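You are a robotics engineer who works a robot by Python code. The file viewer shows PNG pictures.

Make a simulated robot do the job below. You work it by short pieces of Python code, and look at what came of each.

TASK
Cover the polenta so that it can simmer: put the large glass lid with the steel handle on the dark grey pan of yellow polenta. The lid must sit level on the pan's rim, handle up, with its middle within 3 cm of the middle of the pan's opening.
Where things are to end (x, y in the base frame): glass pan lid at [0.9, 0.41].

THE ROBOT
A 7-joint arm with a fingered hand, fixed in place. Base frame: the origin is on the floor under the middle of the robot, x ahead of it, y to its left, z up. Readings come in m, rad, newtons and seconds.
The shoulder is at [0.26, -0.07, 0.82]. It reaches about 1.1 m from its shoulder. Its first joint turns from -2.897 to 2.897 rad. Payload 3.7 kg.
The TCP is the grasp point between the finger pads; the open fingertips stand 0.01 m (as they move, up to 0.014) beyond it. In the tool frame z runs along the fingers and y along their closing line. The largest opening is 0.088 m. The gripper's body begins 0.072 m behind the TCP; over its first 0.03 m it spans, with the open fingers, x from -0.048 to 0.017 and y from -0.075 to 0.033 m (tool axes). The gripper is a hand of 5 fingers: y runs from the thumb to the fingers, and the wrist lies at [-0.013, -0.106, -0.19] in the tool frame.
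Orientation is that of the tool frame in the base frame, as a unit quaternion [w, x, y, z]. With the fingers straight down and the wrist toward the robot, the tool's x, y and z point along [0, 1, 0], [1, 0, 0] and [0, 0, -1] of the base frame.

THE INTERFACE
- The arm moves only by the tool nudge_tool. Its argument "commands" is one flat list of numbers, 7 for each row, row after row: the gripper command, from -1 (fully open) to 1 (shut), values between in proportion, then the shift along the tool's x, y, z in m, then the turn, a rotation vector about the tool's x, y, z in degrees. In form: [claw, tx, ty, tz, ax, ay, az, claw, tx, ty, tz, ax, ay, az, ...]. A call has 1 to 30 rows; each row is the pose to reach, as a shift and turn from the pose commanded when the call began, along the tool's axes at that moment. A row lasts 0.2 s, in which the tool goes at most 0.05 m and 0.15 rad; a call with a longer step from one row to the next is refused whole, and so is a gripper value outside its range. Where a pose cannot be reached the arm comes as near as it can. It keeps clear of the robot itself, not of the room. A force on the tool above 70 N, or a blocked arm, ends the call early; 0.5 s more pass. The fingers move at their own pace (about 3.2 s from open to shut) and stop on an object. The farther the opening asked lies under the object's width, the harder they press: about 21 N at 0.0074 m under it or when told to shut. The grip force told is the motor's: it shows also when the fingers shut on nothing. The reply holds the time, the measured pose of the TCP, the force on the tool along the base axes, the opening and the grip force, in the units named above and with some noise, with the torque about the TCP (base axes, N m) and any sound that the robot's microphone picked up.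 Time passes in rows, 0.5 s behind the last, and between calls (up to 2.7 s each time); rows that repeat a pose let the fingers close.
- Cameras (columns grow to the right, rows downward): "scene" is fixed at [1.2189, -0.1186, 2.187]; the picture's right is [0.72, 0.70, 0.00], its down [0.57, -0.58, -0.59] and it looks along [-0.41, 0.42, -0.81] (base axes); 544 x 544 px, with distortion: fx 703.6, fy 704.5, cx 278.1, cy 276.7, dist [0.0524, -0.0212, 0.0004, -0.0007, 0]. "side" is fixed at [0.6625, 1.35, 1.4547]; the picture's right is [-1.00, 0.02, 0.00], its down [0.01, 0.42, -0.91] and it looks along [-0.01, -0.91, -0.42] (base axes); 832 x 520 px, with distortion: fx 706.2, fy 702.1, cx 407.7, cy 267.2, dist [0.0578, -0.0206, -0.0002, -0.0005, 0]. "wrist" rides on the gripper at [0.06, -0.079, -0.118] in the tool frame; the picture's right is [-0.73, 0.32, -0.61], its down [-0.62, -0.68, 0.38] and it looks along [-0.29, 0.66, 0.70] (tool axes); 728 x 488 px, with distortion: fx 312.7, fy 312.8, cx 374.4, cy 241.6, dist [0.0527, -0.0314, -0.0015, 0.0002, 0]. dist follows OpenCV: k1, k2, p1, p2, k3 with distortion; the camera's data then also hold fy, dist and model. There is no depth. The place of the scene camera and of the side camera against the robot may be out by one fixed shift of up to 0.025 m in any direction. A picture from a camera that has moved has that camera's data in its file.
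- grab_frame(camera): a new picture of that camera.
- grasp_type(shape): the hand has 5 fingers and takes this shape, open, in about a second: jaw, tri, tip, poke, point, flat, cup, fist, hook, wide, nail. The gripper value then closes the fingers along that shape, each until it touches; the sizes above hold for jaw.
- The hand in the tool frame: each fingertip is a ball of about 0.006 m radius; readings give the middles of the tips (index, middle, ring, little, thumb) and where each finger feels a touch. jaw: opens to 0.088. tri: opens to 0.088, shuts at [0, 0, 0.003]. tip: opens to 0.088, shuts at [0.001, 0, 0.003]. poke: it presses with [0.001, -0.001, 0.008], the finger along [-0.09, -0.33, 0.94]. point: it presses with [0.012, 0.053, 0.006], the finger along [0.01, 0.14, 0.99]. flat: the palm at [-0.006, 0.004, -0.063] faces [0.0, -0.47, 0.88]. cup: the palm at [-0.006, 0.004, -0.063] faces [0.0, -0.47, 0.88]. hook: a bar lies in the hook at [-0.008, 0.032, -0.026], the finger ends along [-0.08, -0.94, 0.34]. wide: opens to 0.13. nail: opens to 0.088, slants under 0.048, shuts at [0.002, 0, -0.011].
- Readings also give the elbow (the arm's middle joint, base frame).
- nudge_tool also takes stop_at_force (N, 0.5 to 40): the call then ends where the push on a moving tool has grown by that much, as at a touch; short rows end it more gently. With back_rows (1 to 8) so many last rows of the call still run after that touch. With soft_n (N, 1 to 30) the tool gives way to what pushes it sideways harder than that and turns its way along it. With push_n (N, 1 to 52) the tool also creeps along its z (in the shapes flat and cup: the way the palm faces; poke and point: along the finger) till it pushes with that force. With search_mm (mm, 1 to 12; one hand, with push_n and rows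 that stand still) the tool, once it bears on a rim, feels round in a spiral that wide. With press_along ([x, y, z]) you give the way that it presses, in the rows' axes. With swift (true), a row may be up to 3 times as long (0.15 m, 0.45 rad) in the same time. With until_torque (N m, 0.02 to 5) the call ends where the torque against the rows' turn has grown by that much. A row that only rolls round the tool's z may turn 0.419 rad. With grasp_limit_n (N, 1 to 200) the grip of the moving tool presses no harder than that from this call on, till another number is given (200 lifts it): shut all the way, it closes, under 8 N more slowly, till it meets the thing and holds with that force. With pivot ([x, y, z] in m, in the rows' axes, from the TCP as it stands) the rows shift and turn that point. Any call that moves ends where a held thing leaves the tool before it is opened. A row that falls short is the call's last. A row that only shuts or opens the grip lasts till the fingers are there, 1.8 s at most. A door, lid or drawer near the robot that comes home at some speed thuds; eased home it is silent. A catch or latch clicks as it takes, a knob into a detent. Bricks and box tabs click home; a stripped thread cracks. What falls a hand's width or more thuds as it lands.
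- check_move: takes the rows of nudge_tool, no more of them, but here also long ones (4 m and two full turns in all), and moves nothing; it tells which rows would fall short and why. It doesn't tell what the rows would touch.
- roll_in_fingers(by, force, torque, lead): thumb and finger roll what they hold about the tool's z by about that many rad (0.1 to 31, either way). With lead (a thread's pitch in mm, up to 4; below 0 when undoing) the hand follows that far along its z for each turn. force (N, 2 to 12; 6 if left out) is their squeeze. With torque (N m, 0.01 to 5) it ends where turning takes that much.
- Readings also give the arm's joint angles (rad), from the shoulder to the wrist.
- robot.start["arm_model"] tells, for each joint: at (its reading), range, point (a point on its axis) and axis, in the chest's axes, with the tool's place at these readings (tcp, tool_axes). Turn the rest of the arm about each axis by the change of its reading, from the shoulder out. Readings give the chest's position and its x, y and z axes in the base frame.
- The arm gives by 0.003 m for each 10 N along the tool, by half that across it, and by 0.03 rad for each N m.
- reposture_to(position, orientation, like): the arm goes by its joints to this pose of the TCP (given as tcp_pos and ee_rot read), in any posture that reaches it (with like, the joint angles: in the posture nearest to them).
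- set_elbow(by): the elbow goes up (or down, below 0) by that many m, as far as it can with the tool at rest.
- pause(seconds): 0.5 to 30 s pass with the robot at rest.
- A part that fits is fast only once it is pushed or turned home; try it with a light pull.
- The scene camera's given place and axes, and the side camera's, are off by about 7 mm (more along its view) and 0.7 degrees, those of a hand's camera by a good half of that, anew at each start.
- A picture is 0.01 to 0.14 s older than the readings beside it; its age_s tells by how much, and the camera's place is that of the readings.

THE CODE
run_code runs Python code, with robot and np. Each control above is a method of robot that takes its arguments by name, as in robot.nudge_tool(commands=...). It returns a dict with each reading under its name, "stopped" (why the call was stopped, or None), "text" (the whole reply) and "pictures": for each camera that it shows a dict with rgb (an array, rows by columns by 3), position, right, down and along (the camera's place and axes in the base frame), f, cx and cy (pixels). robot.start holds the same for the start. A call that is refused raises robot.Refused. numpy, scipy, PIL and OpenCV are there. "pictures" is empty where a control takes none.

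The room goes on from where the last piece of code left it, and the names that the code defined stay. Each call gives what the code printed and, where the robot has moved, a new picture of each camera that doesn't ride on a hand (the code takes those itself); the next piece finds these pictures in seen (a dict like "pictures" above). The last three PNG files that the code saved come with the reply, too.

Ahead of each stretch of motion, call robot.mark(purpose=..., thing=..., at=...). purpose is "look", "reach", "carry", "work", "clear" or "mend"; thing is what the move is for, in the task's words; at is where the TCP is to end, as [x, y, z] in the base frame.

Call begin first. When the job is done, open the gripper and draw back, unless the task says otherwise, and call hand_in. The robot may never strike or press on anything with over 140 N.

Request:
begin()

```text
The code runs in /workdir/runs/start0.
t: 0.0
tcp_pos: [0.1883, 0.3431, 1.2768]
ee_rot: [0.001, 0.706, 0.708, 0.001]
contact_force: [0.4, 0.2, -0.1]
torque: [0.0, 0.02, 0.01]
width: 0.0877
grasp_force: 0.1
shape: jaw
fingertips: [[0.0057, 0.0493, 0.0025], [-0.009, 0.0503, 0.0029], [-0.0227, 0.0501, 0.0001], [-0.0356, 0.0481, -0.0151], [0.0002, -0.05, 0.001]]
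joint angles: [0.101, -0.545, 1.199, 1.173, -0.073, 1.871, 1.087]
elbow: [0.0346, -0.0061, 1.2262]
chest position: [0.2596, 0.0005, 0.8188]
chest axes: [[1.0, 0.0004, -0.0004], [-0.0004, 1.0, -0.0002], [0.0004, 0.0002, 1.0]]
at 0 s; pictures: scene, side
```

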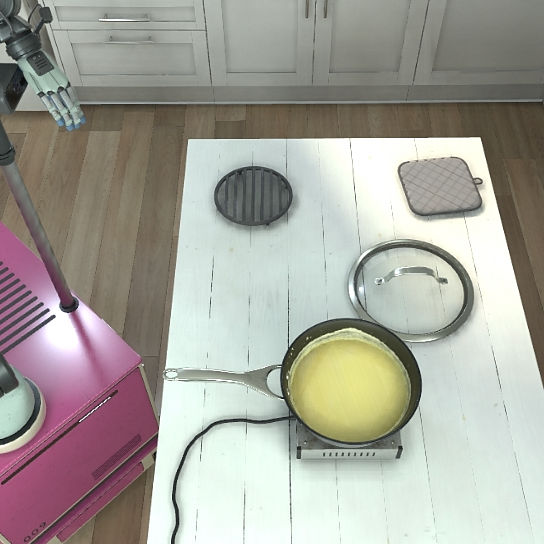

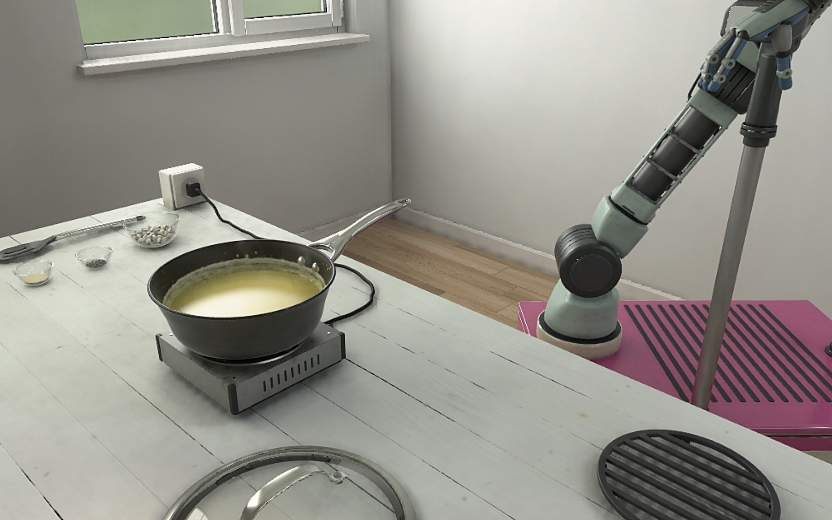

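```python
import cv2, pickle
from PIL import Image
s=robot.start
print(s.keys())
print(s['arm_model'])
for k,v in s['pictures'].items():
    print(k,{a:(b if a!='rgb' else b.shape) for a,b in v.items()})
w=robot.grab_frame(camera='wrist')
print(w['text'])
print({a:(b if a!='rgb' else b.shape) for a,b in w['pictures']['wrist'].items()})
Image.fromarray(w['pictures']['wrist']['rgb']).save('w0.png')
sc=s['pictures']['scene']; sd=s['pictures']['side']
Image.fromarray(sc['rgb'][220:480,260:500]).resize((960,1040),Image.BICUBIC).save('sc.png')
Image.fromarray(sd['rgb'][180:520,120:460]).resize((1360,1360),Image.BICUBIC).save('sd.png')
```

```text
dict_keys(['stopped', 'text', 't', 'tcp_pos', 'ee_rot', 'contact_force', 'torque', 'width', 'grasp_force', 'shape', 'fingertips', 'joint angles', 'elbow', 'chest position', 'chest axes', 'pictures', 'arm_model'])
{'at': [0.10193, -0.54419, 1.19852, 1.17286, -0.07313, 1.87187, 1.08821], 'range': [[-2.86234, 2.86234], [-1.46608, 2.05949], [-2.56563, 2.56563], [0.03491, 2.56563], [-2.86234, 2.86234], [-2.00713, 2.00713], [-3.00197, 3.00197]], 'point': [[-0.0003, -0.0702, -0.1596], [-0.0003, -0.0702, 0.0004], [-0.0724, -0.0629, 0.1201], [-0.2238, -0.0083, 0.4073], [-0.2273, 0.0911, 0.5041], [-0.1786, 0.3289, 0.6463], [-0.1364, 0.3291, 0.5904]], 'axis': [[0.0004, 0.0002, -1.0], [0.1018, 0.9948, 0.0003], [-0.5154, 0.0525, 0.8554], [-0.7556, 0.4431, -0.4824], [0.1731, 0.8453, 0.5054], [-0.7074, 0.4638, -0.5334], [0.6032, 0.0026, -0.7976]], 'slides': [False, False, False, False, False, False, False], 'tcp': [-0.0724, 0.342, 0.4567], 'tool_axes': [[-0.0019, 1.0, 0.0019], [1.0, 0.0019, 0.0017], [0.0017, 0.0019, -1.0]]}
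scene {'position': array([ 1.2189, -0.1186,  2.187 ]), 'right': array([0.7166, 0.6975, 0.    ]), 'down': array([ 0.5657, -0.5811, -0.5851]), 'along': array([-0.4081,  0.4193, -0.811 ]), 'f': 703.6, 'cx': 278.1, 'cy': 276.7, 'fy': 704.5, 'dist': array([ 0.0524, -0.0212,  0.0004, -0.0007,  0.    ]), 'model': 'radial', 'age_s': 0.023, 'rgb': (544, 544, 3)}
wrist {'position': array([0.109 , 0.4015, 1.394 ]), 'right': array([ 0.3252, -0.7256,  0.6065]), 'down': array([-0.6777, -0.6261, -0.3856]), 'along': array([ 0.6596, -0.2856, -0.6953]), 'f': 312.7, 'cx': 374.4, 'cy': 241.6, 'fy': 312.8, 'dist': array([ 0.0527, -0.0314, -0.0015,  0.0002,  0.    ]), 'model': 'radial', 'age_s': 0.034, 'rgb': (488, 728, 3)}
side {'position': array([0.6625, 1.35  , 1.4547]), 'right': array([-0.9999,  0.0157,  0.    ]), 'down': array([ 0.0066,  0.42  , -0.9075]), 'along': array([-0.0143, -0.9074, -0.42  ]), 'f': 706.2, 'cx': 407.7, 'cy': 267.2, 'fy': 702.1, 'dist': array([ 0.0578, -0.0206, -0.0002, -0.0005,  0.    ]), 'model': 'radial', 'age_s': 0.026, 'rgb': (520, 832, 3)}
taken
{'position': array([0.109 , 0.4015, 1.394 ]), 'right': array([ 0.3252, -0.7256,  0.6065]), 'down': array([-0.6777, -0.6261, -0.3856]), 'along': array([ 0.6596, -0.2856, -0.6953]), 'f': 312.7, 'cx': 374.4, 'cy': 241.6, 'fy': 312.8, 'dist': array([ 0.0527, -0.0314, -0.0015,  0.0002,  0.    ]), 'model': 'radial', 'age_s': 0.034, 'rgb': (488, 728, 3)}
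at 0 s; pictures: w0.png, sc.png, sd.png
```

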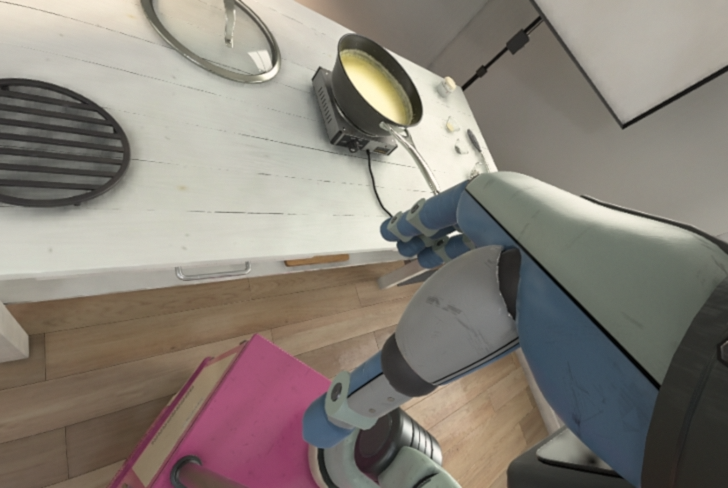

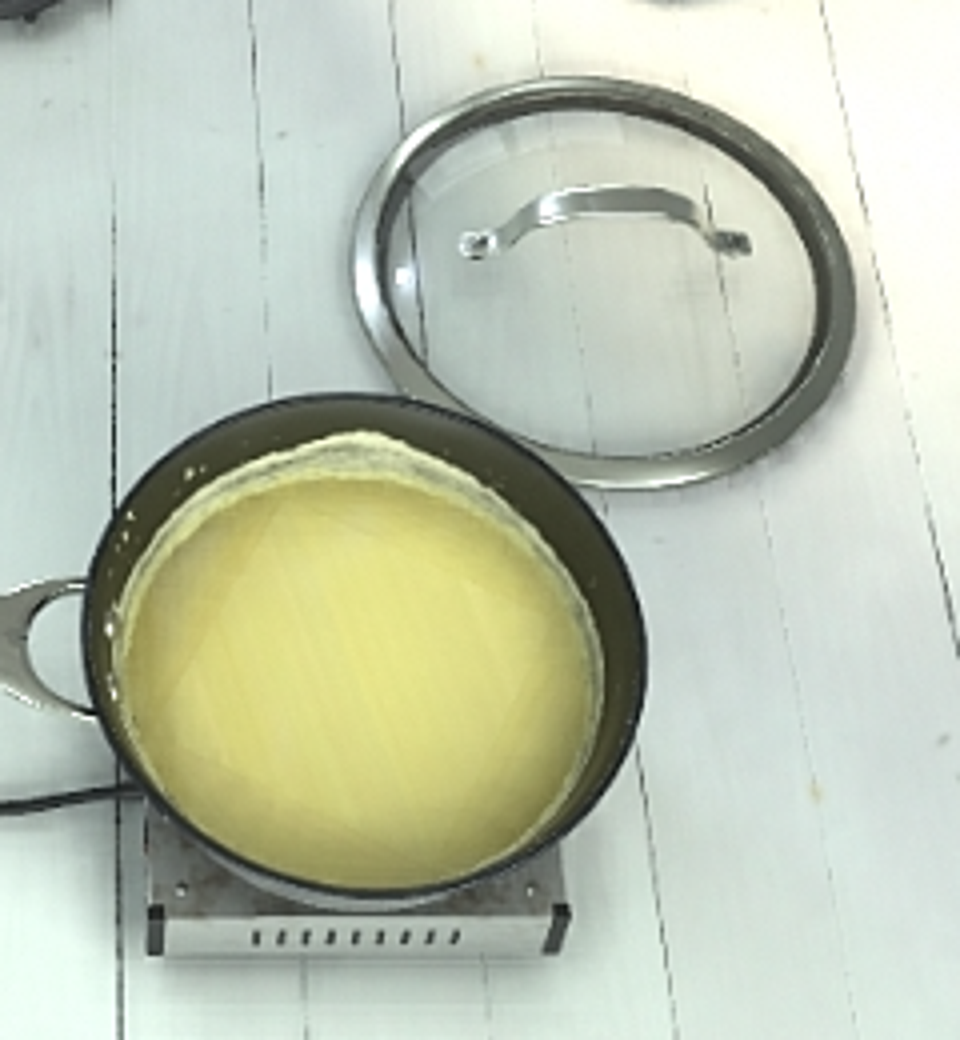

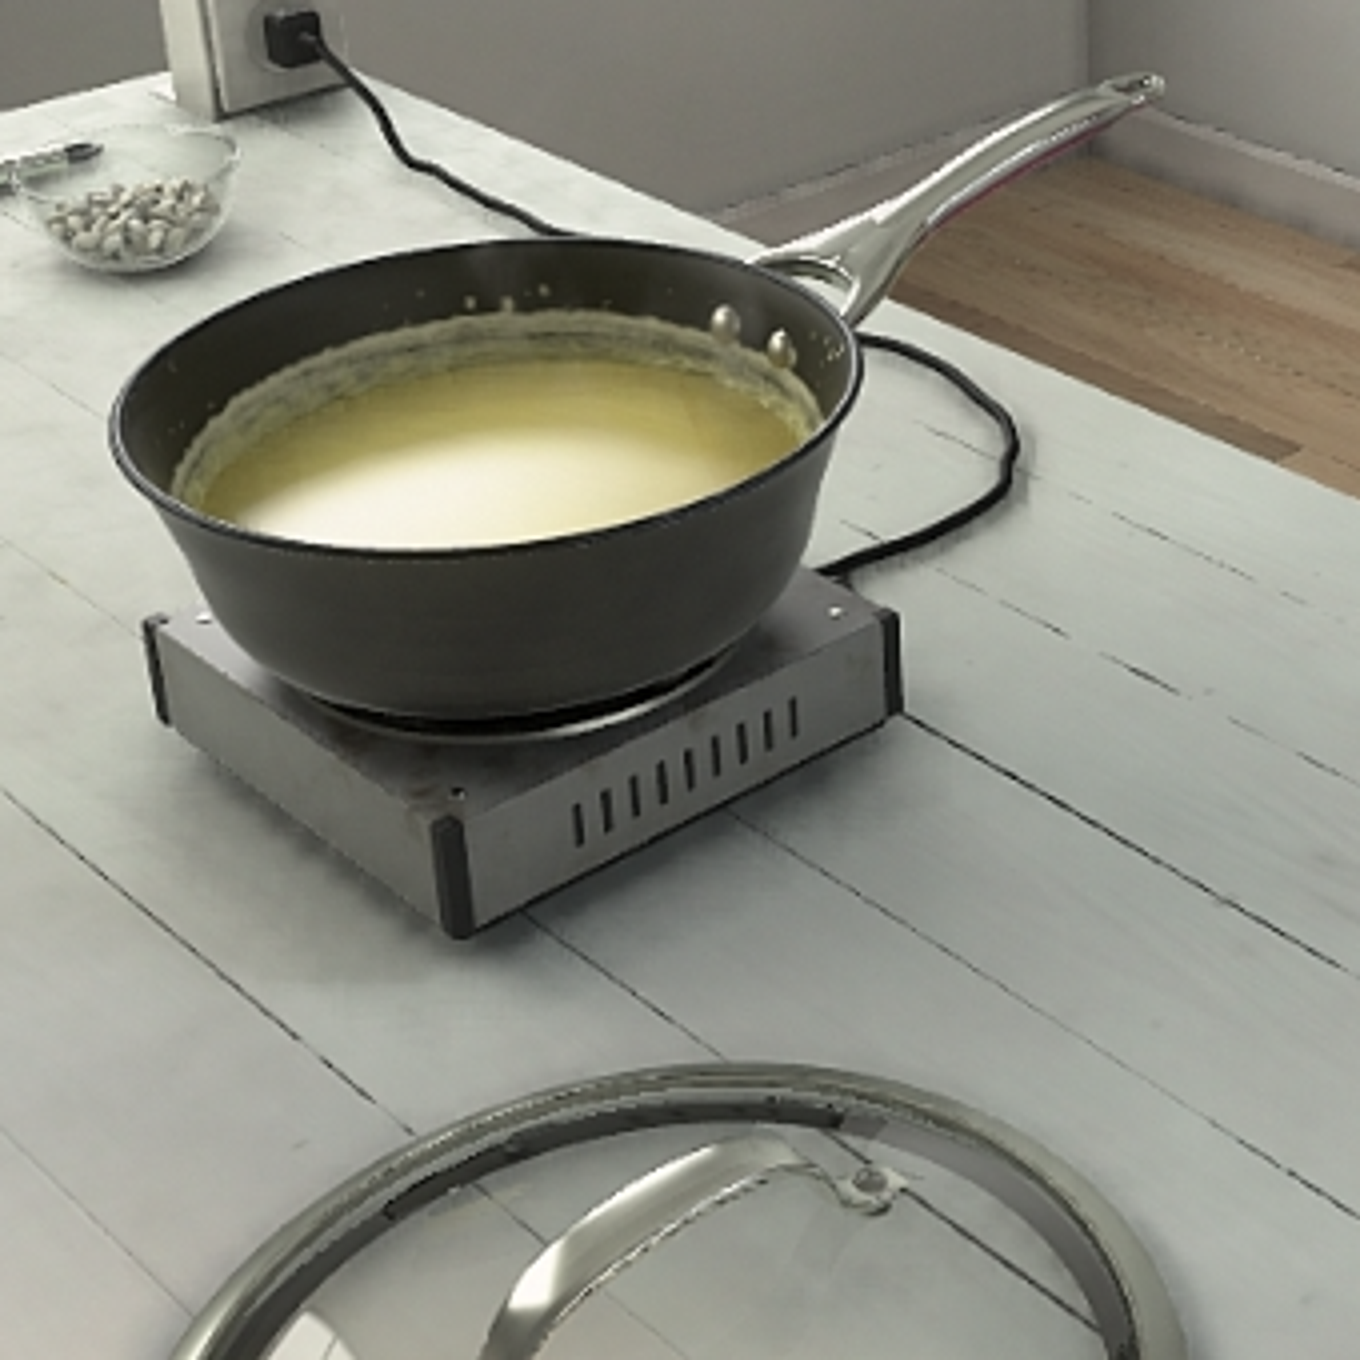

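```python
from scipy.optimize import least_squares
from scipy.spatial.transform import Rotation as Rot
def K(c): return np.array([[c['f'],0,c['cx']],[0,c['fy'],c['cy']],[0,0,1.]])
def Rc(c): return np.array([c['right'],c['down'],c['along']])
def proj(c,P):
    P=np.atleast_2d(P).astype(float); Q=(P-c['position'])@Rc(c).T
    uv,_=cv2.projectPoints(Q,np.zeros(3),np.zeros(3),K(c),np.array(c['dist'],float)); return uv[:,0]
def ray(c,uv):
    uv=np.atleast_2d(uv).astype(float)
    n=cv2.undistortPoints(uv[:,None],K(c),np.array(c['dist'],float))[:,0]
    d=np.c_[n,np.ones(len(n))]@Rc(c); return d/np.linalg.norm(d,axis=1)[:,None]
def onz(c,uv,z):
    d=ray(c,uv); t=(z-c['position'][2])/d[:,2]; return c['position']+d*t[:,None]
def tri(obs):
    A=np.zeros((3,3));b=np.zeros(3)
    for c,uv in obs:
        d=ray(c,uv)[0];M=np.eye(3)-np.outer(d,d);A+=M;b+=M@c['position']
    P=np.linalg.solve(A,b)
    return P,[np.round(proj(c,P)[0]-uv,1) for c,uv in obs]
def avg(cam,n=6):
    fs=[robot.grab_frame(camera=cam)['pictures'][cam] for _ in range(n)]
    c=dict(fs[-1]); c['rgb']=np.mean([f['rgb'] for f in fs],0).round().astype(np.uint8); return c
def crop(c,x0,y0,x1,y1,k,name,pts=None,grid=0):
    im=np.array(Image.fromarray(c['rgb'][y0:y1,x0:x1]).resize(((x1-x0)*k,(y1-y0)*k),Image.BICUBIC))
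    if pts is not None:
        for p in pts:
            cv2.circle(im,(int(round((p[0]-x0+.5)*k-.5)),int(round((p[1]-y0+.5)*k-.5))),2,(255,0,0),-1)
    Image.fromarray(im).save(name)
def un(p,x0,y0,k): return (np.array(p,float)+.5)/k-.5+[x0,y0]
SC=avg('scene');SD=avg('side');W0=avg('wrist')
crop(W0,120,0,440,160,4,'w0.png')
# pan rim outer edge
pan_sc=un([(82,630),(115,510),(200,430),(350,393),(480,420),(580,495),(648,660),(610,790),(500,873),(380,899),(250,872),(130,775)],260,220,4)
pan_sd=un([(108,435),(150,355),(300,278),(550,236),(720,252),(830,310),(865,370),(820,445),(650,525),(400,562),(230,540),(140,490)],120,180,4)
lid_sc=un([(349,270),(385,165),(470,97),(580,74),(700,100),(810,185),(857,300),(820,400),(740,465),(630,490),(380,365)],260,220,4)
lid_sd=un([(170,1355),(280,1240),(450,1130),(600,1078),(750,1062),(900,1085),(1050,1155),(1150,1260),(1187,1350)],120,180,4)
def fitc(obs,x0):
    def f(x):
        return np.concatenate([np.linalg.norm(onz(c,p,x[2])[:,:2]-x[:2],axis=1)-x[3] for c,p in obs])
    r=least_squares(f,x0); return r.x.round(4),np.round(r.fun*1000,1)
print(fitc([(SC,pan_sc),(SD,pan_sd)],[.9,.41,1,.14]))
print(fitc([(SC,lid_sc),(SD,lid_sd)],[.8,.7,.9,.14]))
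print(tri([(SC,un((477,243),260,220,4)),(SD,un((870,1185),120,180,4))]))
print(tri([(SC,(164.5,374)),(SD,un((1160,85),120,180,4))]))
```

```text
(array([0.8857, 0.4174, 1.0131, 0.1325]), array([-1.3, -0.6, -1.2, -2.2, -1.2, -2.2, -1.5, -0.5, -2.5, -1.5, -0.6,
       -0.8, -0.2,  0.3,  1.2,  4.1,  3.3, -2.5,  0.3,  1.3,  1.3,  4. ,
        3.1, -0.2]))
(array([0.7874, 0.7574, 0.8582, 0.1441]), array([-0.8, -3.9, -1.9,  1. ,  1.3, -0. ,  1.8, -1.1, -0.1,  1.4,  0.8,
       -0.3, -3.1, -1.5,  1.1,  2.2,  0.8,  0.2,  0.8,  1.4]))
(array([0.73506242, 0.70463891, 0.8882586 ]), [array([-0.4, -0.2]), array([-0.8,  0.3])])
(array([0.64252158, 0.17373304, 1.03844296]), [array([-0.9, -0.8]), array([-1.1,  0.5])])
at 0 s; pictures: w0.png
```

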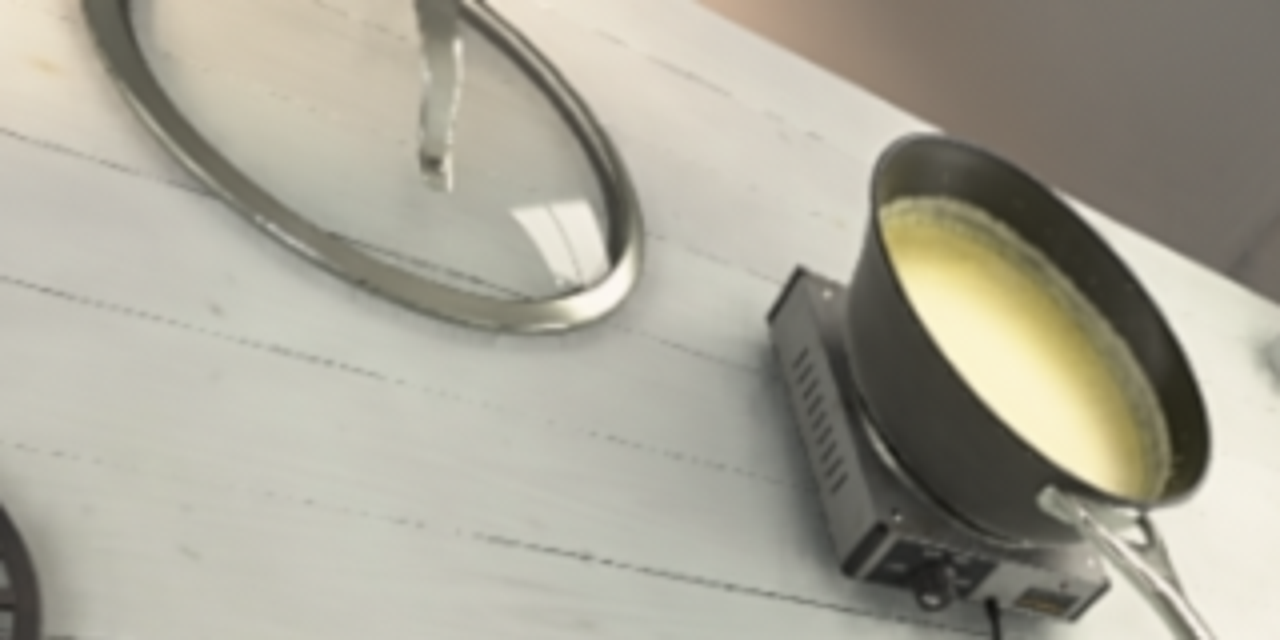

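```python
def Rq(q): return Rot.from_quat([q[1],q[2],q[3],q[0]]).as_matrix()
tips=np.array(s['tcp_pos'])+np.array(s['fingertips'])@Rq(s['ee_rot']).T
print(tips)
crop(SC,20,60,110,150,10,'a.png',proj(SC,tips))
crop(SD,680,10,820,110,8,'b.png',proj(SD,tips))
th=np.linspace(0,2*np.pi,80)
def circ(x): return np.c_[x[0]+x[3]*np.cos(th),x[1]+x[3]*np.sin(th),x[2]+0*th]
crop(W0,120,0,520,488,3,'c.png',np.r_[proj(W0,tips),proj(W0,circ([0.8857, 0.4174, 1.0131, 0.1325])),proj(W0,circ([0.7874, 0.7574, 0.8582, 0.1441])),proj(W0,[[0.73506242, 0.70463891, 0.8882586 ]])])
```

```text
[[0.23759055 0.34893945 1.27443945]
 [0.23863326 0.33424234 1.27404234]
 [0.2384641  0.32054182 1.27684182]
 [0.23645761 0.30763615 1.29203615]
 [0.13830266 0.34315856 1.27565856]]
at 0 s; pictures: a.png, b.png, c.png
```

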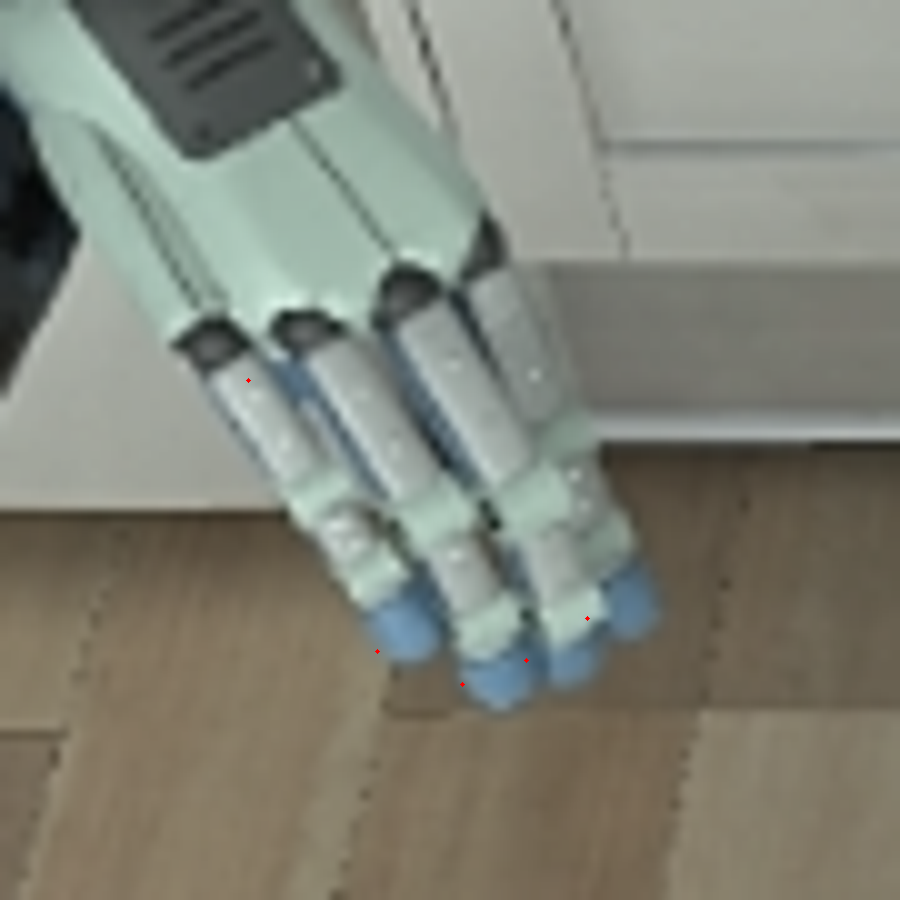

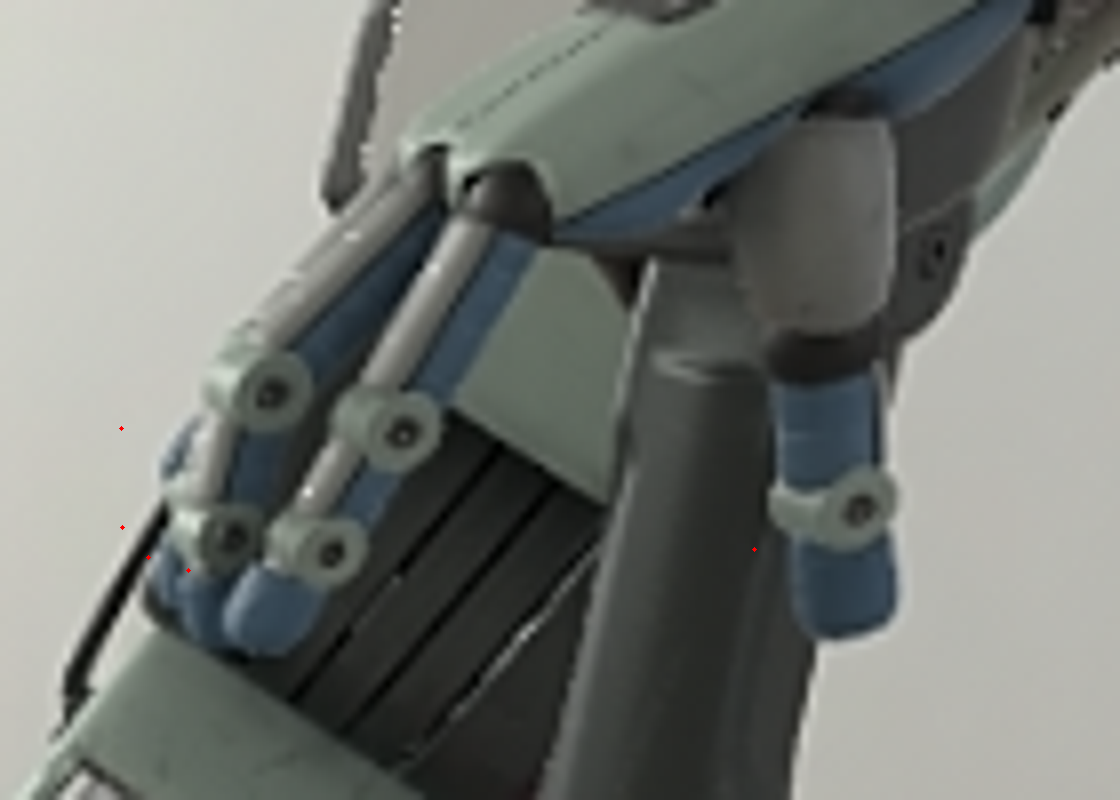

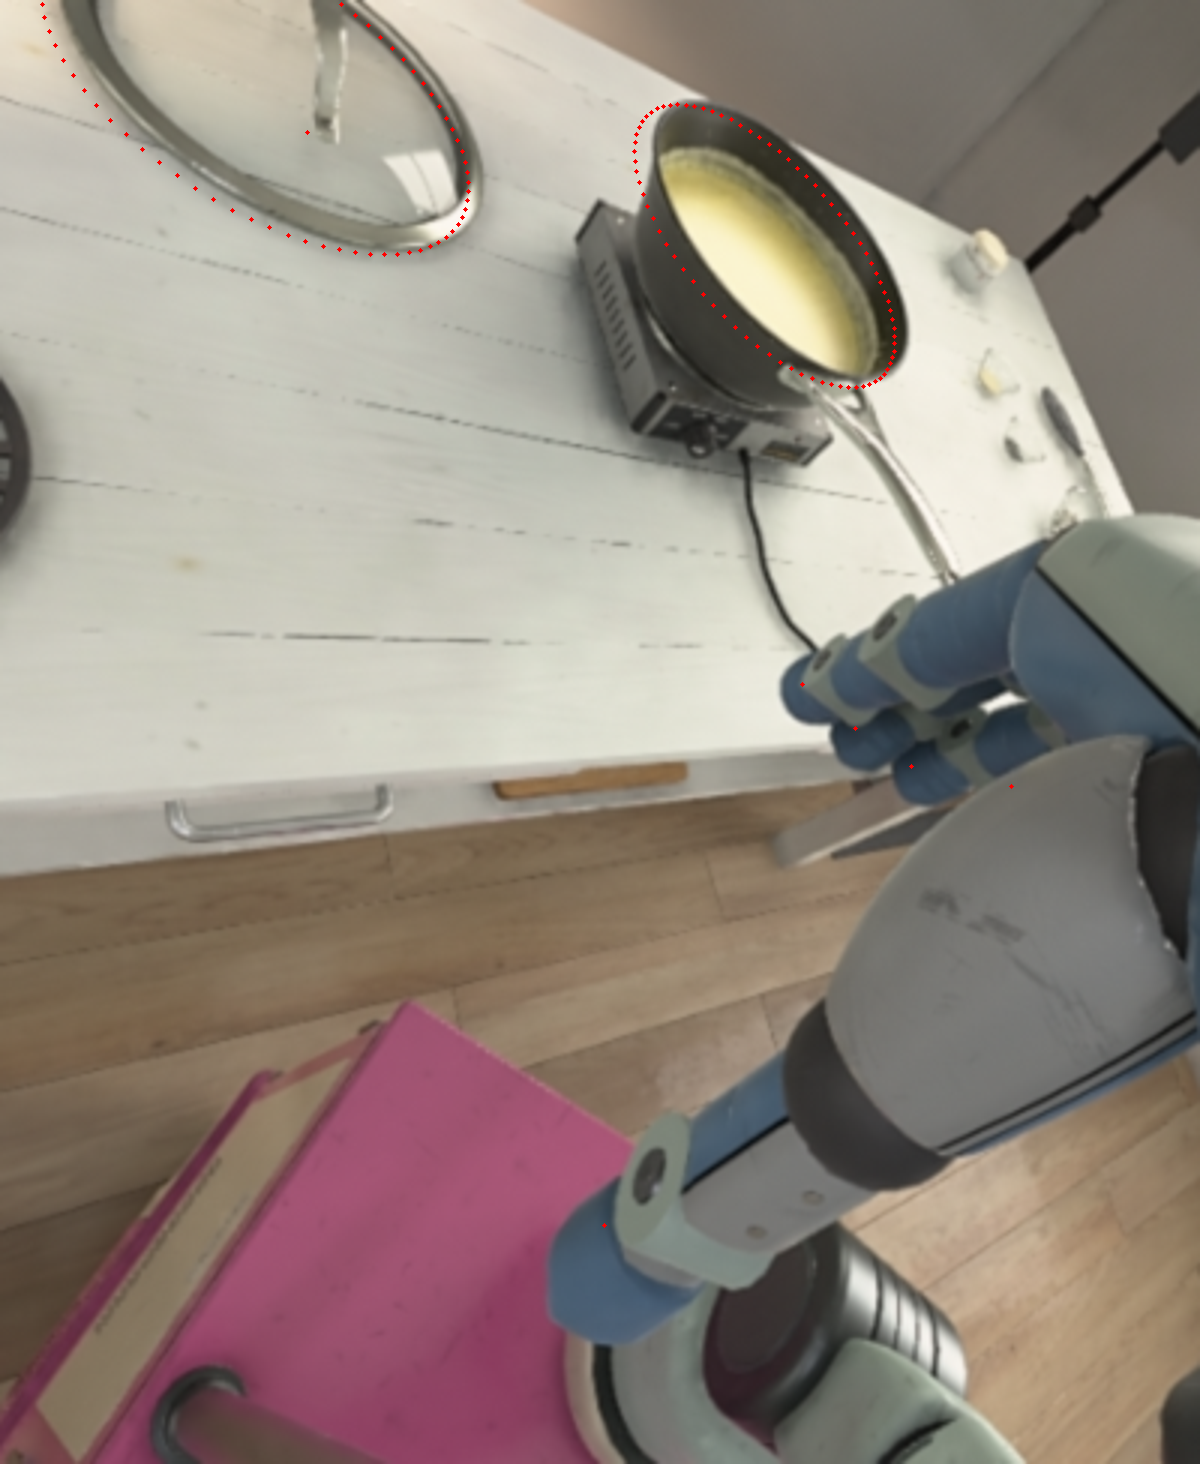

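```python
def adj(c,d):
    c=dict(c); R=Rot.from_rotvec(d[3:]).as_matrix()
    c['position']=c['position']+d[:3]
    for k in('right','down','along'): c[k]=R@c[k]
    return c
def adjw(c,d):
    M=Rc(c).T; return adj(c,np.r_[M@d[:3],M@d[3:]])
usc=lambda p:un(p,260,220,4); usd=lambda p:un(p,120,180,4); uw=lambda p:un(p,120,0,4)
CAM={'sc':SC,'sd':SD,'w0':W0}
PT={'riv1':[('sc',usc((477,243))),('sd',usd((870,1183))),('w0',uw((432,163)))],
 'sFL':[('sd',usd((836,610))),('w0',uw((896,517)))],
 'sBL':[('sd',usd((458,795))),('w0',uw((828,293)))],
 'sBR':[('sd',usd((204,618))),('sc',usc((531,889)))],
 'htip':[('sc',np.array((164.5,374))),('sd',usd((1160,85)))],
 'knot':[('sc',usc((480,62))),('w0',uw((42,66)))]}
KN=[('sc',un(p,20,60,10),tips[i]) for i,p in enumerate([(630,605),(570,655),(500,678),(408,632)])]+[('sd',un((265,618),680,10,8),tips[0]),('sd',un((843,595),680,10,8),tips[4])]
CI={'pan':[('sc',pan_sc),('sd',pan_sd),('w0',uw([(870,190),(885,148),(925,132),(1000,155),(1100,228),(1180,335),(1211,440),(1195,492),(1150,507),(1000,440),(930,350),(885,260)]))],
    'lid':[('sc',lid_sc),('sd',lid_sd),('w0',uw([(82,10),(120,95),(200,182),(300,255),(420,312),(530,334),(610,313),(643,240),(610,140),(550,62),(490,3)]))]}
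def bundle(verbose=True):
    pn=list(PT);cn=list(CI)
    x0=np.r_[np.zeros(21),np.concatenate([tri([(CAM[c],u) for c,u in PT[n]])[0] for n in pn]),np.concatenate([fitc([(CAM[c],u) for c,u in CI[n]],[.85,.6,.95,.14])[0] for n in cn])]
    def cams(x):
        C={k:adjw(v,x[12:18]) for k,v in CAM.items() if k[0]=='w'}
        C['sc']=adj(SC,x[:6]+np.r_[x[18:21],0,0,0]);C['sd']=adj(SD,x[6:12]+np.r_[x[18:21],0,0,0]);return C
    def f(x):
        C=cams(x);r=[x[:3]/.006,x[3:6]/.008,x[6:9]/.006,x[9:12]/.008,x[12:15]/.003,x[15:18]/.005,x[18:21]/.013]
        for i,n in enumerate(pn):
            for c,u in PT[n]: r.append((proj(C[c],x[21+3*i:24+3*i])[0]-u)/.7)
        for c,u,P in KN: r.append((proj(C[c],P)[0]-u)/1.5)
        o=21+3*len(pn)
        for i,n in enumerate(cn):
            y=x[o+4*i:o+4*i+4]
            for c,u in CI[n]: r.append((np.linalg.norm(onz(C[c],u,y[2])[:,:2]-y[:2],axis=1)-y[3])/.0025)
        return np.concatenate(r)
    r=least_squares(f,x0,x_scale=.01);x=r.x;sdv=np.sqrt(np.diag(np.linalg.inv(r.jac.T@r.jac)))
    out={n:x[21+3*i:24+3*i] for i,n in enumerate(pn)};o=21+3*len(pn)
    out.update({n:x[o+4*i:o+4*i+4] for i,n in enumerate(cn)})
    if verbose:
        print('cost',r.cost,len(r.fun));print(x[:21].round(4).reshape(-1,3))
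        for n in out: print(n,out[n].round(4))
        print('sd',sdv[21:24].round(4),sdv[o:].round(4))
    return cams(x),out,x
C,O,X=bundle()
print('riv2',onz(C['sc'],usc((735,241)),O['riv1'][2]))
crop(SC,365,255,455,300,14,'a.png'); crop(SD,220,440,370,520,9,'b.png')
```

```text
cost 25.508445816120137 126
[[ 0.0027  0.0012  0.0007]
 [-0.      0.0017  0.0038]
 [-0.0006 -0.0034  0.0013]
 [ 0.0079  0.0045  0.0009]
 [ 0.002  -0.0038  0.0026]
 [-0.0081 -0.0056 -0.0019]
 [ 0.0095 -0.0103  0.0093]]
riv1 [0.7408 0.6972 0.8958]
sFL [0.7749 0.4074 0.917 ]
sBL [0.8925 0.5272 0.9162]
sBR [1.011  0.408  0.9157]
htip [0.6492 0.1646 1.041 ]
knot [0.6415 0.8264 0.8575]
pan [0.8921 0.4099 1.0165 0.1324]
lid [0.7926 0.7503 0.8633 0.1447]
sd [0.0035 0.0033 0.0033] [0.0037 0.0033 0.0029 0.0008 0.0038 0.0036 0.0035 0.0009]
riv2 [[0.84516915 0.79912318 0.89582148]]
at 0 s; pictures: a.png, b.png
```

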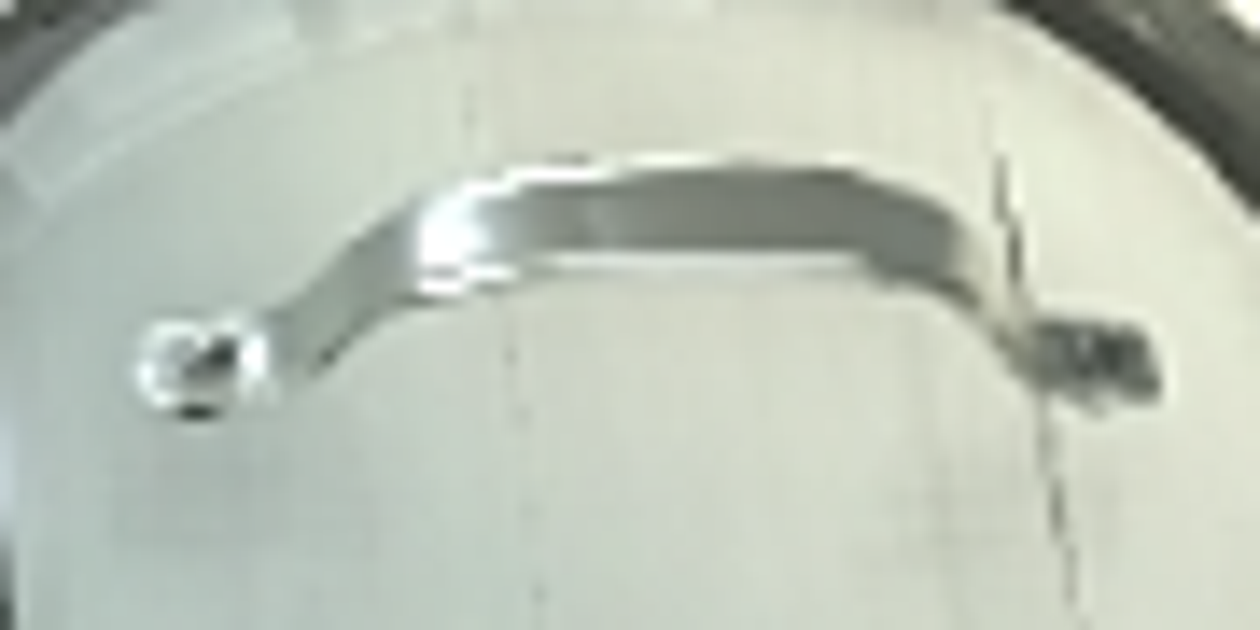

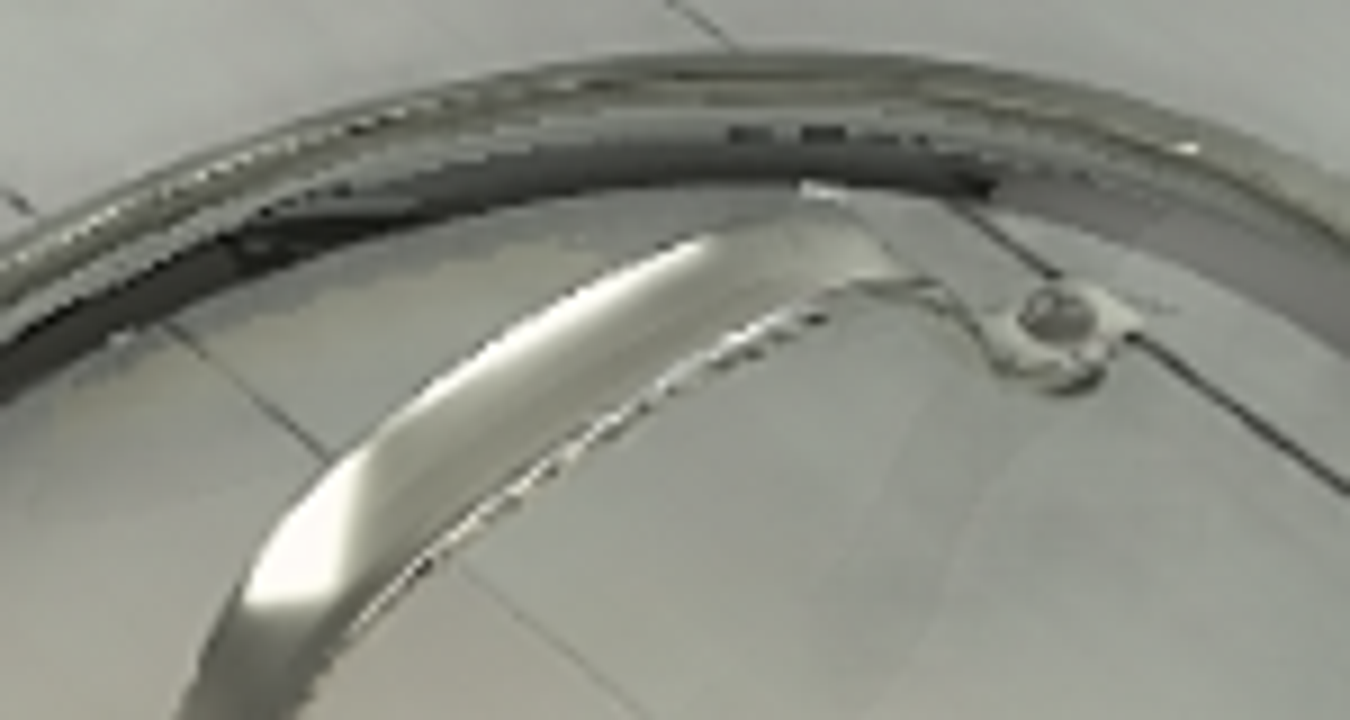

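```python
r1=O['riv1'];r2=onz(C['sc'],un((1095,358),365,255,14),r1[2])[0]
mid=(r1+r2)/2;a=(r2-r1)/np.linalg.norm(r2-r1);n=np.array([-a[1],a[0],0])
print(mid,np.degrees(np.arctan2(a[1],a[0])))
def onpl(c,uv,off):
    d=ray(c,uv);t=((mid+off*n-c['position'])@n)/(d@n);P=c['position']+d*t[:,None]
    return np.c_[(P-mid)@a,P[:,2]].round(4)
for hw in(.009,.011):
    print(hw)
    print('sc far',onpl(C['sc'],un([(290,305),(400,212),(520,168),(680,155),(830,168),(950,215)],365,255,14),hw).tolist())
    print('sc near',onpl(C['sc'],un([(320,375),(400,310),(520,275),(680,265),(830,268),(950,295)],365,255,14),-hw).tolist())
    print('sd far',onpl(C['sd'],un([(200,660),(270,530),(400,410),(550,305),(700,232),(810,195)],220,440,9),-hw).tolist())
    print('sd near',onpl(C['sd'],un([(300,700),(350,630),(450,545),(600,430),(750,330),(870,282),(950,295)],220,440,9),hw).tolist())
AM=s['arm_model'];chp=np.array(s['chest position']);chR=np.array(s['chest axes']).T
def fk(q,allp=False):
    R=np.eye(3);t=np.zeros(3);ps=[]
    for i in range(7):
        ax=np.array(AM['axis'][i]);p=np.array(AM['point'][i]);ps.append(chp+chR@(R@p+t))
        Ri=Rot.from_rotvec(ax/np.linalg.norm(ax)*(q[i]-AM['at'][i])).as_matrix()
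        t=R@(p-Ri@p)+t;R=R@Ri
    P=chp+chR@(R@np.array(AM['tcp'])+t);Rt=chR@R@np.array(AM['tool_axes']).T
    return (P,Rt,np.array(ps)) if allp else (P,Rt)
print(fk(AM['at'],True))
def Rtool(yaw,pitch=0):
    y=np.array([np.cos(np.radians(yaw)),np.sin(np.radians(yaw)),0]);z=np.array([0,0,-1.]);R=np.c_[np.cross(y,z),y,z]
    return R@Rot.from_rotvec([np.radians(pitch),0,0]).as_matrix()
cur=[np.array(s['tcp_pos']),Rq(s['ee_rot'])]
def row(g,P,R): return [g,*(cur[1].T@(np.array(P)-cur[0])),*Rot.from_matrix(cur[1].T@R).as_rotvec(degrees=True)]
for yaw in(134.3,-45.7):
    R=Rtool(yaw)
    rows=[row(-1,[.793,.748,1.05],R),row(-1,[.793,.748,.92],R),row(-1,[.793,.748,1.13],R),row(-1,[.895,.41,1.13],R),row(-1,[.895,.41,1.07],R)]
    print(yaw,robot.check_move(commands=[float(v) for r in rows for v in r])['text'])
```

```text
[0.79265924 0.74740356 0.89582148] 44.05550050572342
0.009
sc far [[-0.0572, 0.8969], [-0.0427, 0.9225], [-0.0251, 0.9344], [-0.0003, 0.9381], [0.024, 0.9348], [0.0453, 0.9224]]
sc near [[-0.0545, 0.9026], [-0.044, 0.9205], [-0.0263, 0.9302], [-0.0014, 0.9331], [0.0224, 0.9324], [0.0426, 0.9253]]
sd far [[0.0472, 0.916], [0.0365, 0.9284], [0.0182, 0.9344], [-0.0032, 0.9366], [-0.0251, 0.9343], [-0.0416, 0.93]]
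sd near [[0.0451, 0.921], [0.0379, 0.9265], [0.0241, 0.9297], [0.0028, 0.933], [-0.019, 0.9342], [-0.0369, 0.9304], [-0.0487, 0.921]]
0.011
sc far [[-0.0567, 0.8942], [-0.0421, 0.9198], [-0.0246, 0.9317], [0.0003, 0.9354], [0.0247, 0.9321], [0.046, 0.9197]]
sc near [[-0.055, 0.9054], [-0.0446, 0.9233], [-0.0268, 0.9329], [-0.002, 0.9358], [0.0217, 0.9352], [0.0418, 0.9281]]
sd far [[0.0461, 0.9138], [0.0354, 0.9263], [0.017, 0.9323], [-0.0045, 0.9346], [-0.0265, 0.9322], [-0.043, 0.9279]]
sd near [[0.0462, 0.9232], [0.0391, 0.9286], [0.0253, 0.9319], [0.0041, 0.9351], [-0.0177, 0.9363], [-0.0354, 0.9326], [-0.0472, 0.9232]]
(array([0.18724588, 0.34256238, 1.27546056]), array([[-0.00229924,  0.99999992,  0.00129924],
       [ 0.99999962,  0.00230034,  0.00170068],
       [ 0.00170076,  0.00129962, -1.00000106]]), array([[ 0.25926424, -0.06973204,  0.65921416],
       [ 0.25932824, -0.06970004,  0.81921416],
       [ 0.1872732 , -0.06240494,  0.93894154],
       [ 0.03596624, -0.00780806,  1.22619118],
       [ 0.0324652 ,  0.0916099 ,  1.3229727 ],
       [ 0.08112696,  0.32945782,  1.46510566],
       [ 0.12330452,  0.32966352,  1.40918874]]))
134.3 would fall short: row 1, 2, 3, 4, 5 (row 1: the arm would meet the robot's body; short by 0.759 m and 2.339 rad; no clear posture reaches the last pose from here)
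fingertips at the last pose, as now bent (base frame): [[0.857, 0.441, 1.066], [0.866, 0.451, 1.065], [0.876, 0.461, 1.068], [0.887, 0.468, 1.084], [0.929, 0.373, 1.067]]
-45.7 would fall short: row 1, 2, 3, 4, 5 (row 1: the arm would meet the robot's body; short by 0.713 m and 0.75 rad; no clear posture reaches the last pose from here; it does with the tool turned by [0.367, -0.367, 0.0] rad about the base axes)
fingertips at the last pose, as now bent (base frame): [[0.932, 0.377, 1.066], [0.923, 0.367, 1.065], [0.913, 0.357, 1.068], [0.902, 0.349, 1.084], [0.86, 0.445, 1.067]]
at 0 s; pictures: scene, side
```

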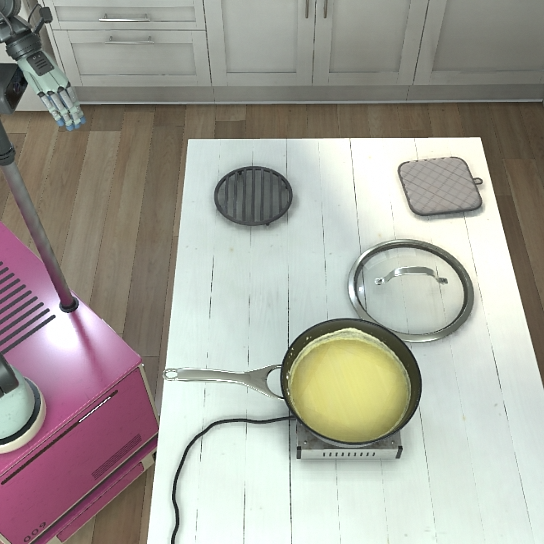

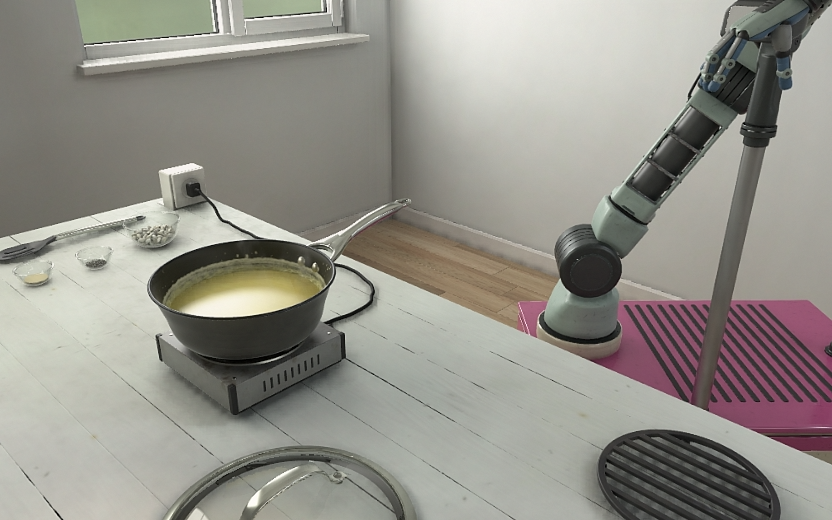

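```python
print('pole base',tri([(C['sc'],(68,304)),(C['w0'],(187,471))]))
print('pole collar',tri([(C['sc'],(4,155)),(C['sd'],(758,135))]))
print('table edge',onz(C['sc'],[(188,139),(148,543),(480,138)],.855))
for q4 in(.035,.1,.2,.3,.4,.5,.6,.8):
    q=np.array(AM['at']);q[3]=q4;ps=fk(q,True)[2];print(q4,np.linalg.norm(ps[5]-ps[1]).round(4))
lo,hi=np.array(AM['range']).T
def Rg(yaw,phi,psi=0):
    R=Rtool(yaw); aa=-R[:,0]
    return Rot.from_rotvec(aa*np.radians(psi)).as_matrix()@R@Rot.from_rotvec([0,-np.radians(phi),0]).as_matrix()
def ik(P,R,q0,we=.02):
    def f(q):
        p,r,ps=fk(q,True)
        return np.r_[(p-P)*10,Rot.from_matrix(r@R.T).as_rotvec()*3,we*(1.4-ps[3][2]),1e-3*(q-q0)]
    r=least_squares(f,np.clip(q0,lo+1e-3,hi-1e-3),bounds=(lo,hi));return r.x,np.linalg.norm(r.fun[:6])
rim=circ(O['pan']);ph=np.linspace([.80,.315,1.0],O['htip'],20);obs=np.r_[rim,ph]
def clear(q):
    p,r,ps=fk(q,True);L=np.r_[np.linspace(ps[3],ps[4],5),np.linspace(ps[4],ps[5],20),np.linspace(ps[5],ps[6],5)]
    return np.linalg.norm(L[:,None]-obs[None],axis=2).min()
G=np.array([.797,.752,.928])
for yaw,phi,psi in[(134,45,0),(134,50,0),(134,55,0),(134,50,-10),(134,55,-15),(124,35,0),(124,40,0),(124,45,0),(124,45,-10),(114,30,0),(114,35,0),(114,40,0)]:
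    R=Rg(yaw,phi,psi);q,e=ik(G,R,np.array([-.9,1.,0,.5,0,.5,0]));ps=fk(q,True)[2]
    print(yaw,phi,psi,'z',R[:,2].round(2),'q',q.round(2),'err %.3f'%e,'wrist',ps[5].round(3),'elbow',ps[3].round(3),'clr %.3f'%clear(q),'cam',(G+R@[.06,-.079,-.118]).round(3))
crop(SC,0,0,140,200,5,'a.png');crop(SD,530,0,832,380,3,'b.png')
```

```text
pole base (array([0.09574564, 0.2242354 , 0.62691508]), [array([-0.8,  0. ]), array([-0.4, -1.1])])
pole collar (array([0.09884279, 0.22864742, 1.17310329]), [array([-0.2, -0.4]), array([-0.5,  0.4])])
table edge [[ 0.04962889  0.723116    0.855     ]
 [ 0.80167297 -0.03293773  0.855     ]
 [ 0.61733375  1.28208823  0.855     ]]
0.035 0.8815
0.1 0.8832
0.2 0.8841
0.3 0.8828
0.4 0.8793
0.5 0.8736
0.6 0.8657
0.8 0.8435
134 45 0 z [ 0.51  0.49 -0.71] q [-0.87  1.07  0.13  0.45  0.58  0.9  -1.92] err 0.000 wrist [0.78  0.589 1.071] elbow [0.531 0.262 1.007] clr 0.081 cam [0.761 0.608 0.969]
134 50 0 z [ 0.55  0.53 -0.64] q [-0.86  0.99  0.13  0.64  0.69  0.75 -2.09] err 0.000 wrist [0.772 0.58  1.06 ] elbow [0.523 0.248 1.041] clr 0.080 cam [0.759 0.606 0.958]
134 55 0 z [ 0.59  0.57 -0.57] q [-0.85  0.94  0.14  0.76  0.81  0.63 -2.27] err 0.000 wrist [0.764 0.573 1.047] elbow [0.519 0.237 1.06 ] clr 0.076 cam [0.758 0.604 0.947]
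134 50 -10 z [ 0.63  0.45 -0.63] q [-0.9   1.02  0.12  0.55  0.45  0.81 -1.98] err 0.000 wrist [0.755 0.598 1.076] elbow [0.515 0.261 1.03 ] clr 0.106 cam [0.755 0.61  0.971]
134 55 -15 z [ 0.69  0.46 -0.55] q [-0.91  0.97  0.12  0.66  0.41  0.7  -2.07] err 0.000 wrist [0.74  0.598 1.07 ] elbow [0.506 0.254 1.05 ] clr 0.114 cam [0.752 0.61  0.966]
124 35 0 z [ 0.48  0.32 -0.82] q [-0.88  1.18  0.51  0.19 -0.01  1.04 -1.48] err 0.084 wrist [0.769 0.602 1.086] elbow [0.529 0.286 0.961] clr 0.091 cam [0.744 0.621 0.99 ]
124 40 0 z [ 0.53  0.36 -0.77] q [-0.9   1.08  0.12  0.4   0.42  0.88 -1.63] err 0.000 wrist [0.763 0.601 1.081] elbow [0.522 0.272 1.003] clr 0.101 cam [0.74  0.618 0.98 ]
124 45 0 z [ 0.59  0.4  -0.71] q [-0.9   0.99  0.12  0.61  0.48  0.71 -1.76] err 0.000 wrist [0.752 0.594 1.071] elbow [0.513 0.256 1.041] clr 0.104 cam [0.737 0.616 0.969]
124 45 -10 z [ 0.65  0.29 -0.7 ] q [-0.94  1.06  0.1   0.43  0.24  0.86 -1.63] err 0.000 wrist [0.738 0.616 1.087] elbow [0.507 0.278 1.011] clr 0.127 cam [0.732 0.623 0.982]
114 30 0 z [ 0.46  0.2  -0.87] q [-0.9   1.17  0.39  0.19 -0.02  1.03 -1.25] err 0.127 wrist [0.755 0.61  1.092] elbow [0.522 0.29  0.964] clr 0.107 cam [0.728 0.635 1.   ]
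114 35 0 z [ 0.52  0.23 -0.82] q [-0.91  1.17  0.36  0.19 -0.02  0.98 -1.28] err 0.008 wrist [0.75  0.614 1.09 ] elbow [0.519 0.292 0.963] clr 0.112 cam [0.722 0.632 0.99 ]
114 40 0 z [ 0.59  0.26 -0.77] q [-0.93  1.01  0.09  0.54  0.28  0.74 -1.41] err 0.000 wrist [0.737 0.609 1.081] elbow [0.505 0.269 1.03 ] clr 0.125 cam [0.718 0.63  0.98 ]
at 0 s; pictures: a.png, b.png
```

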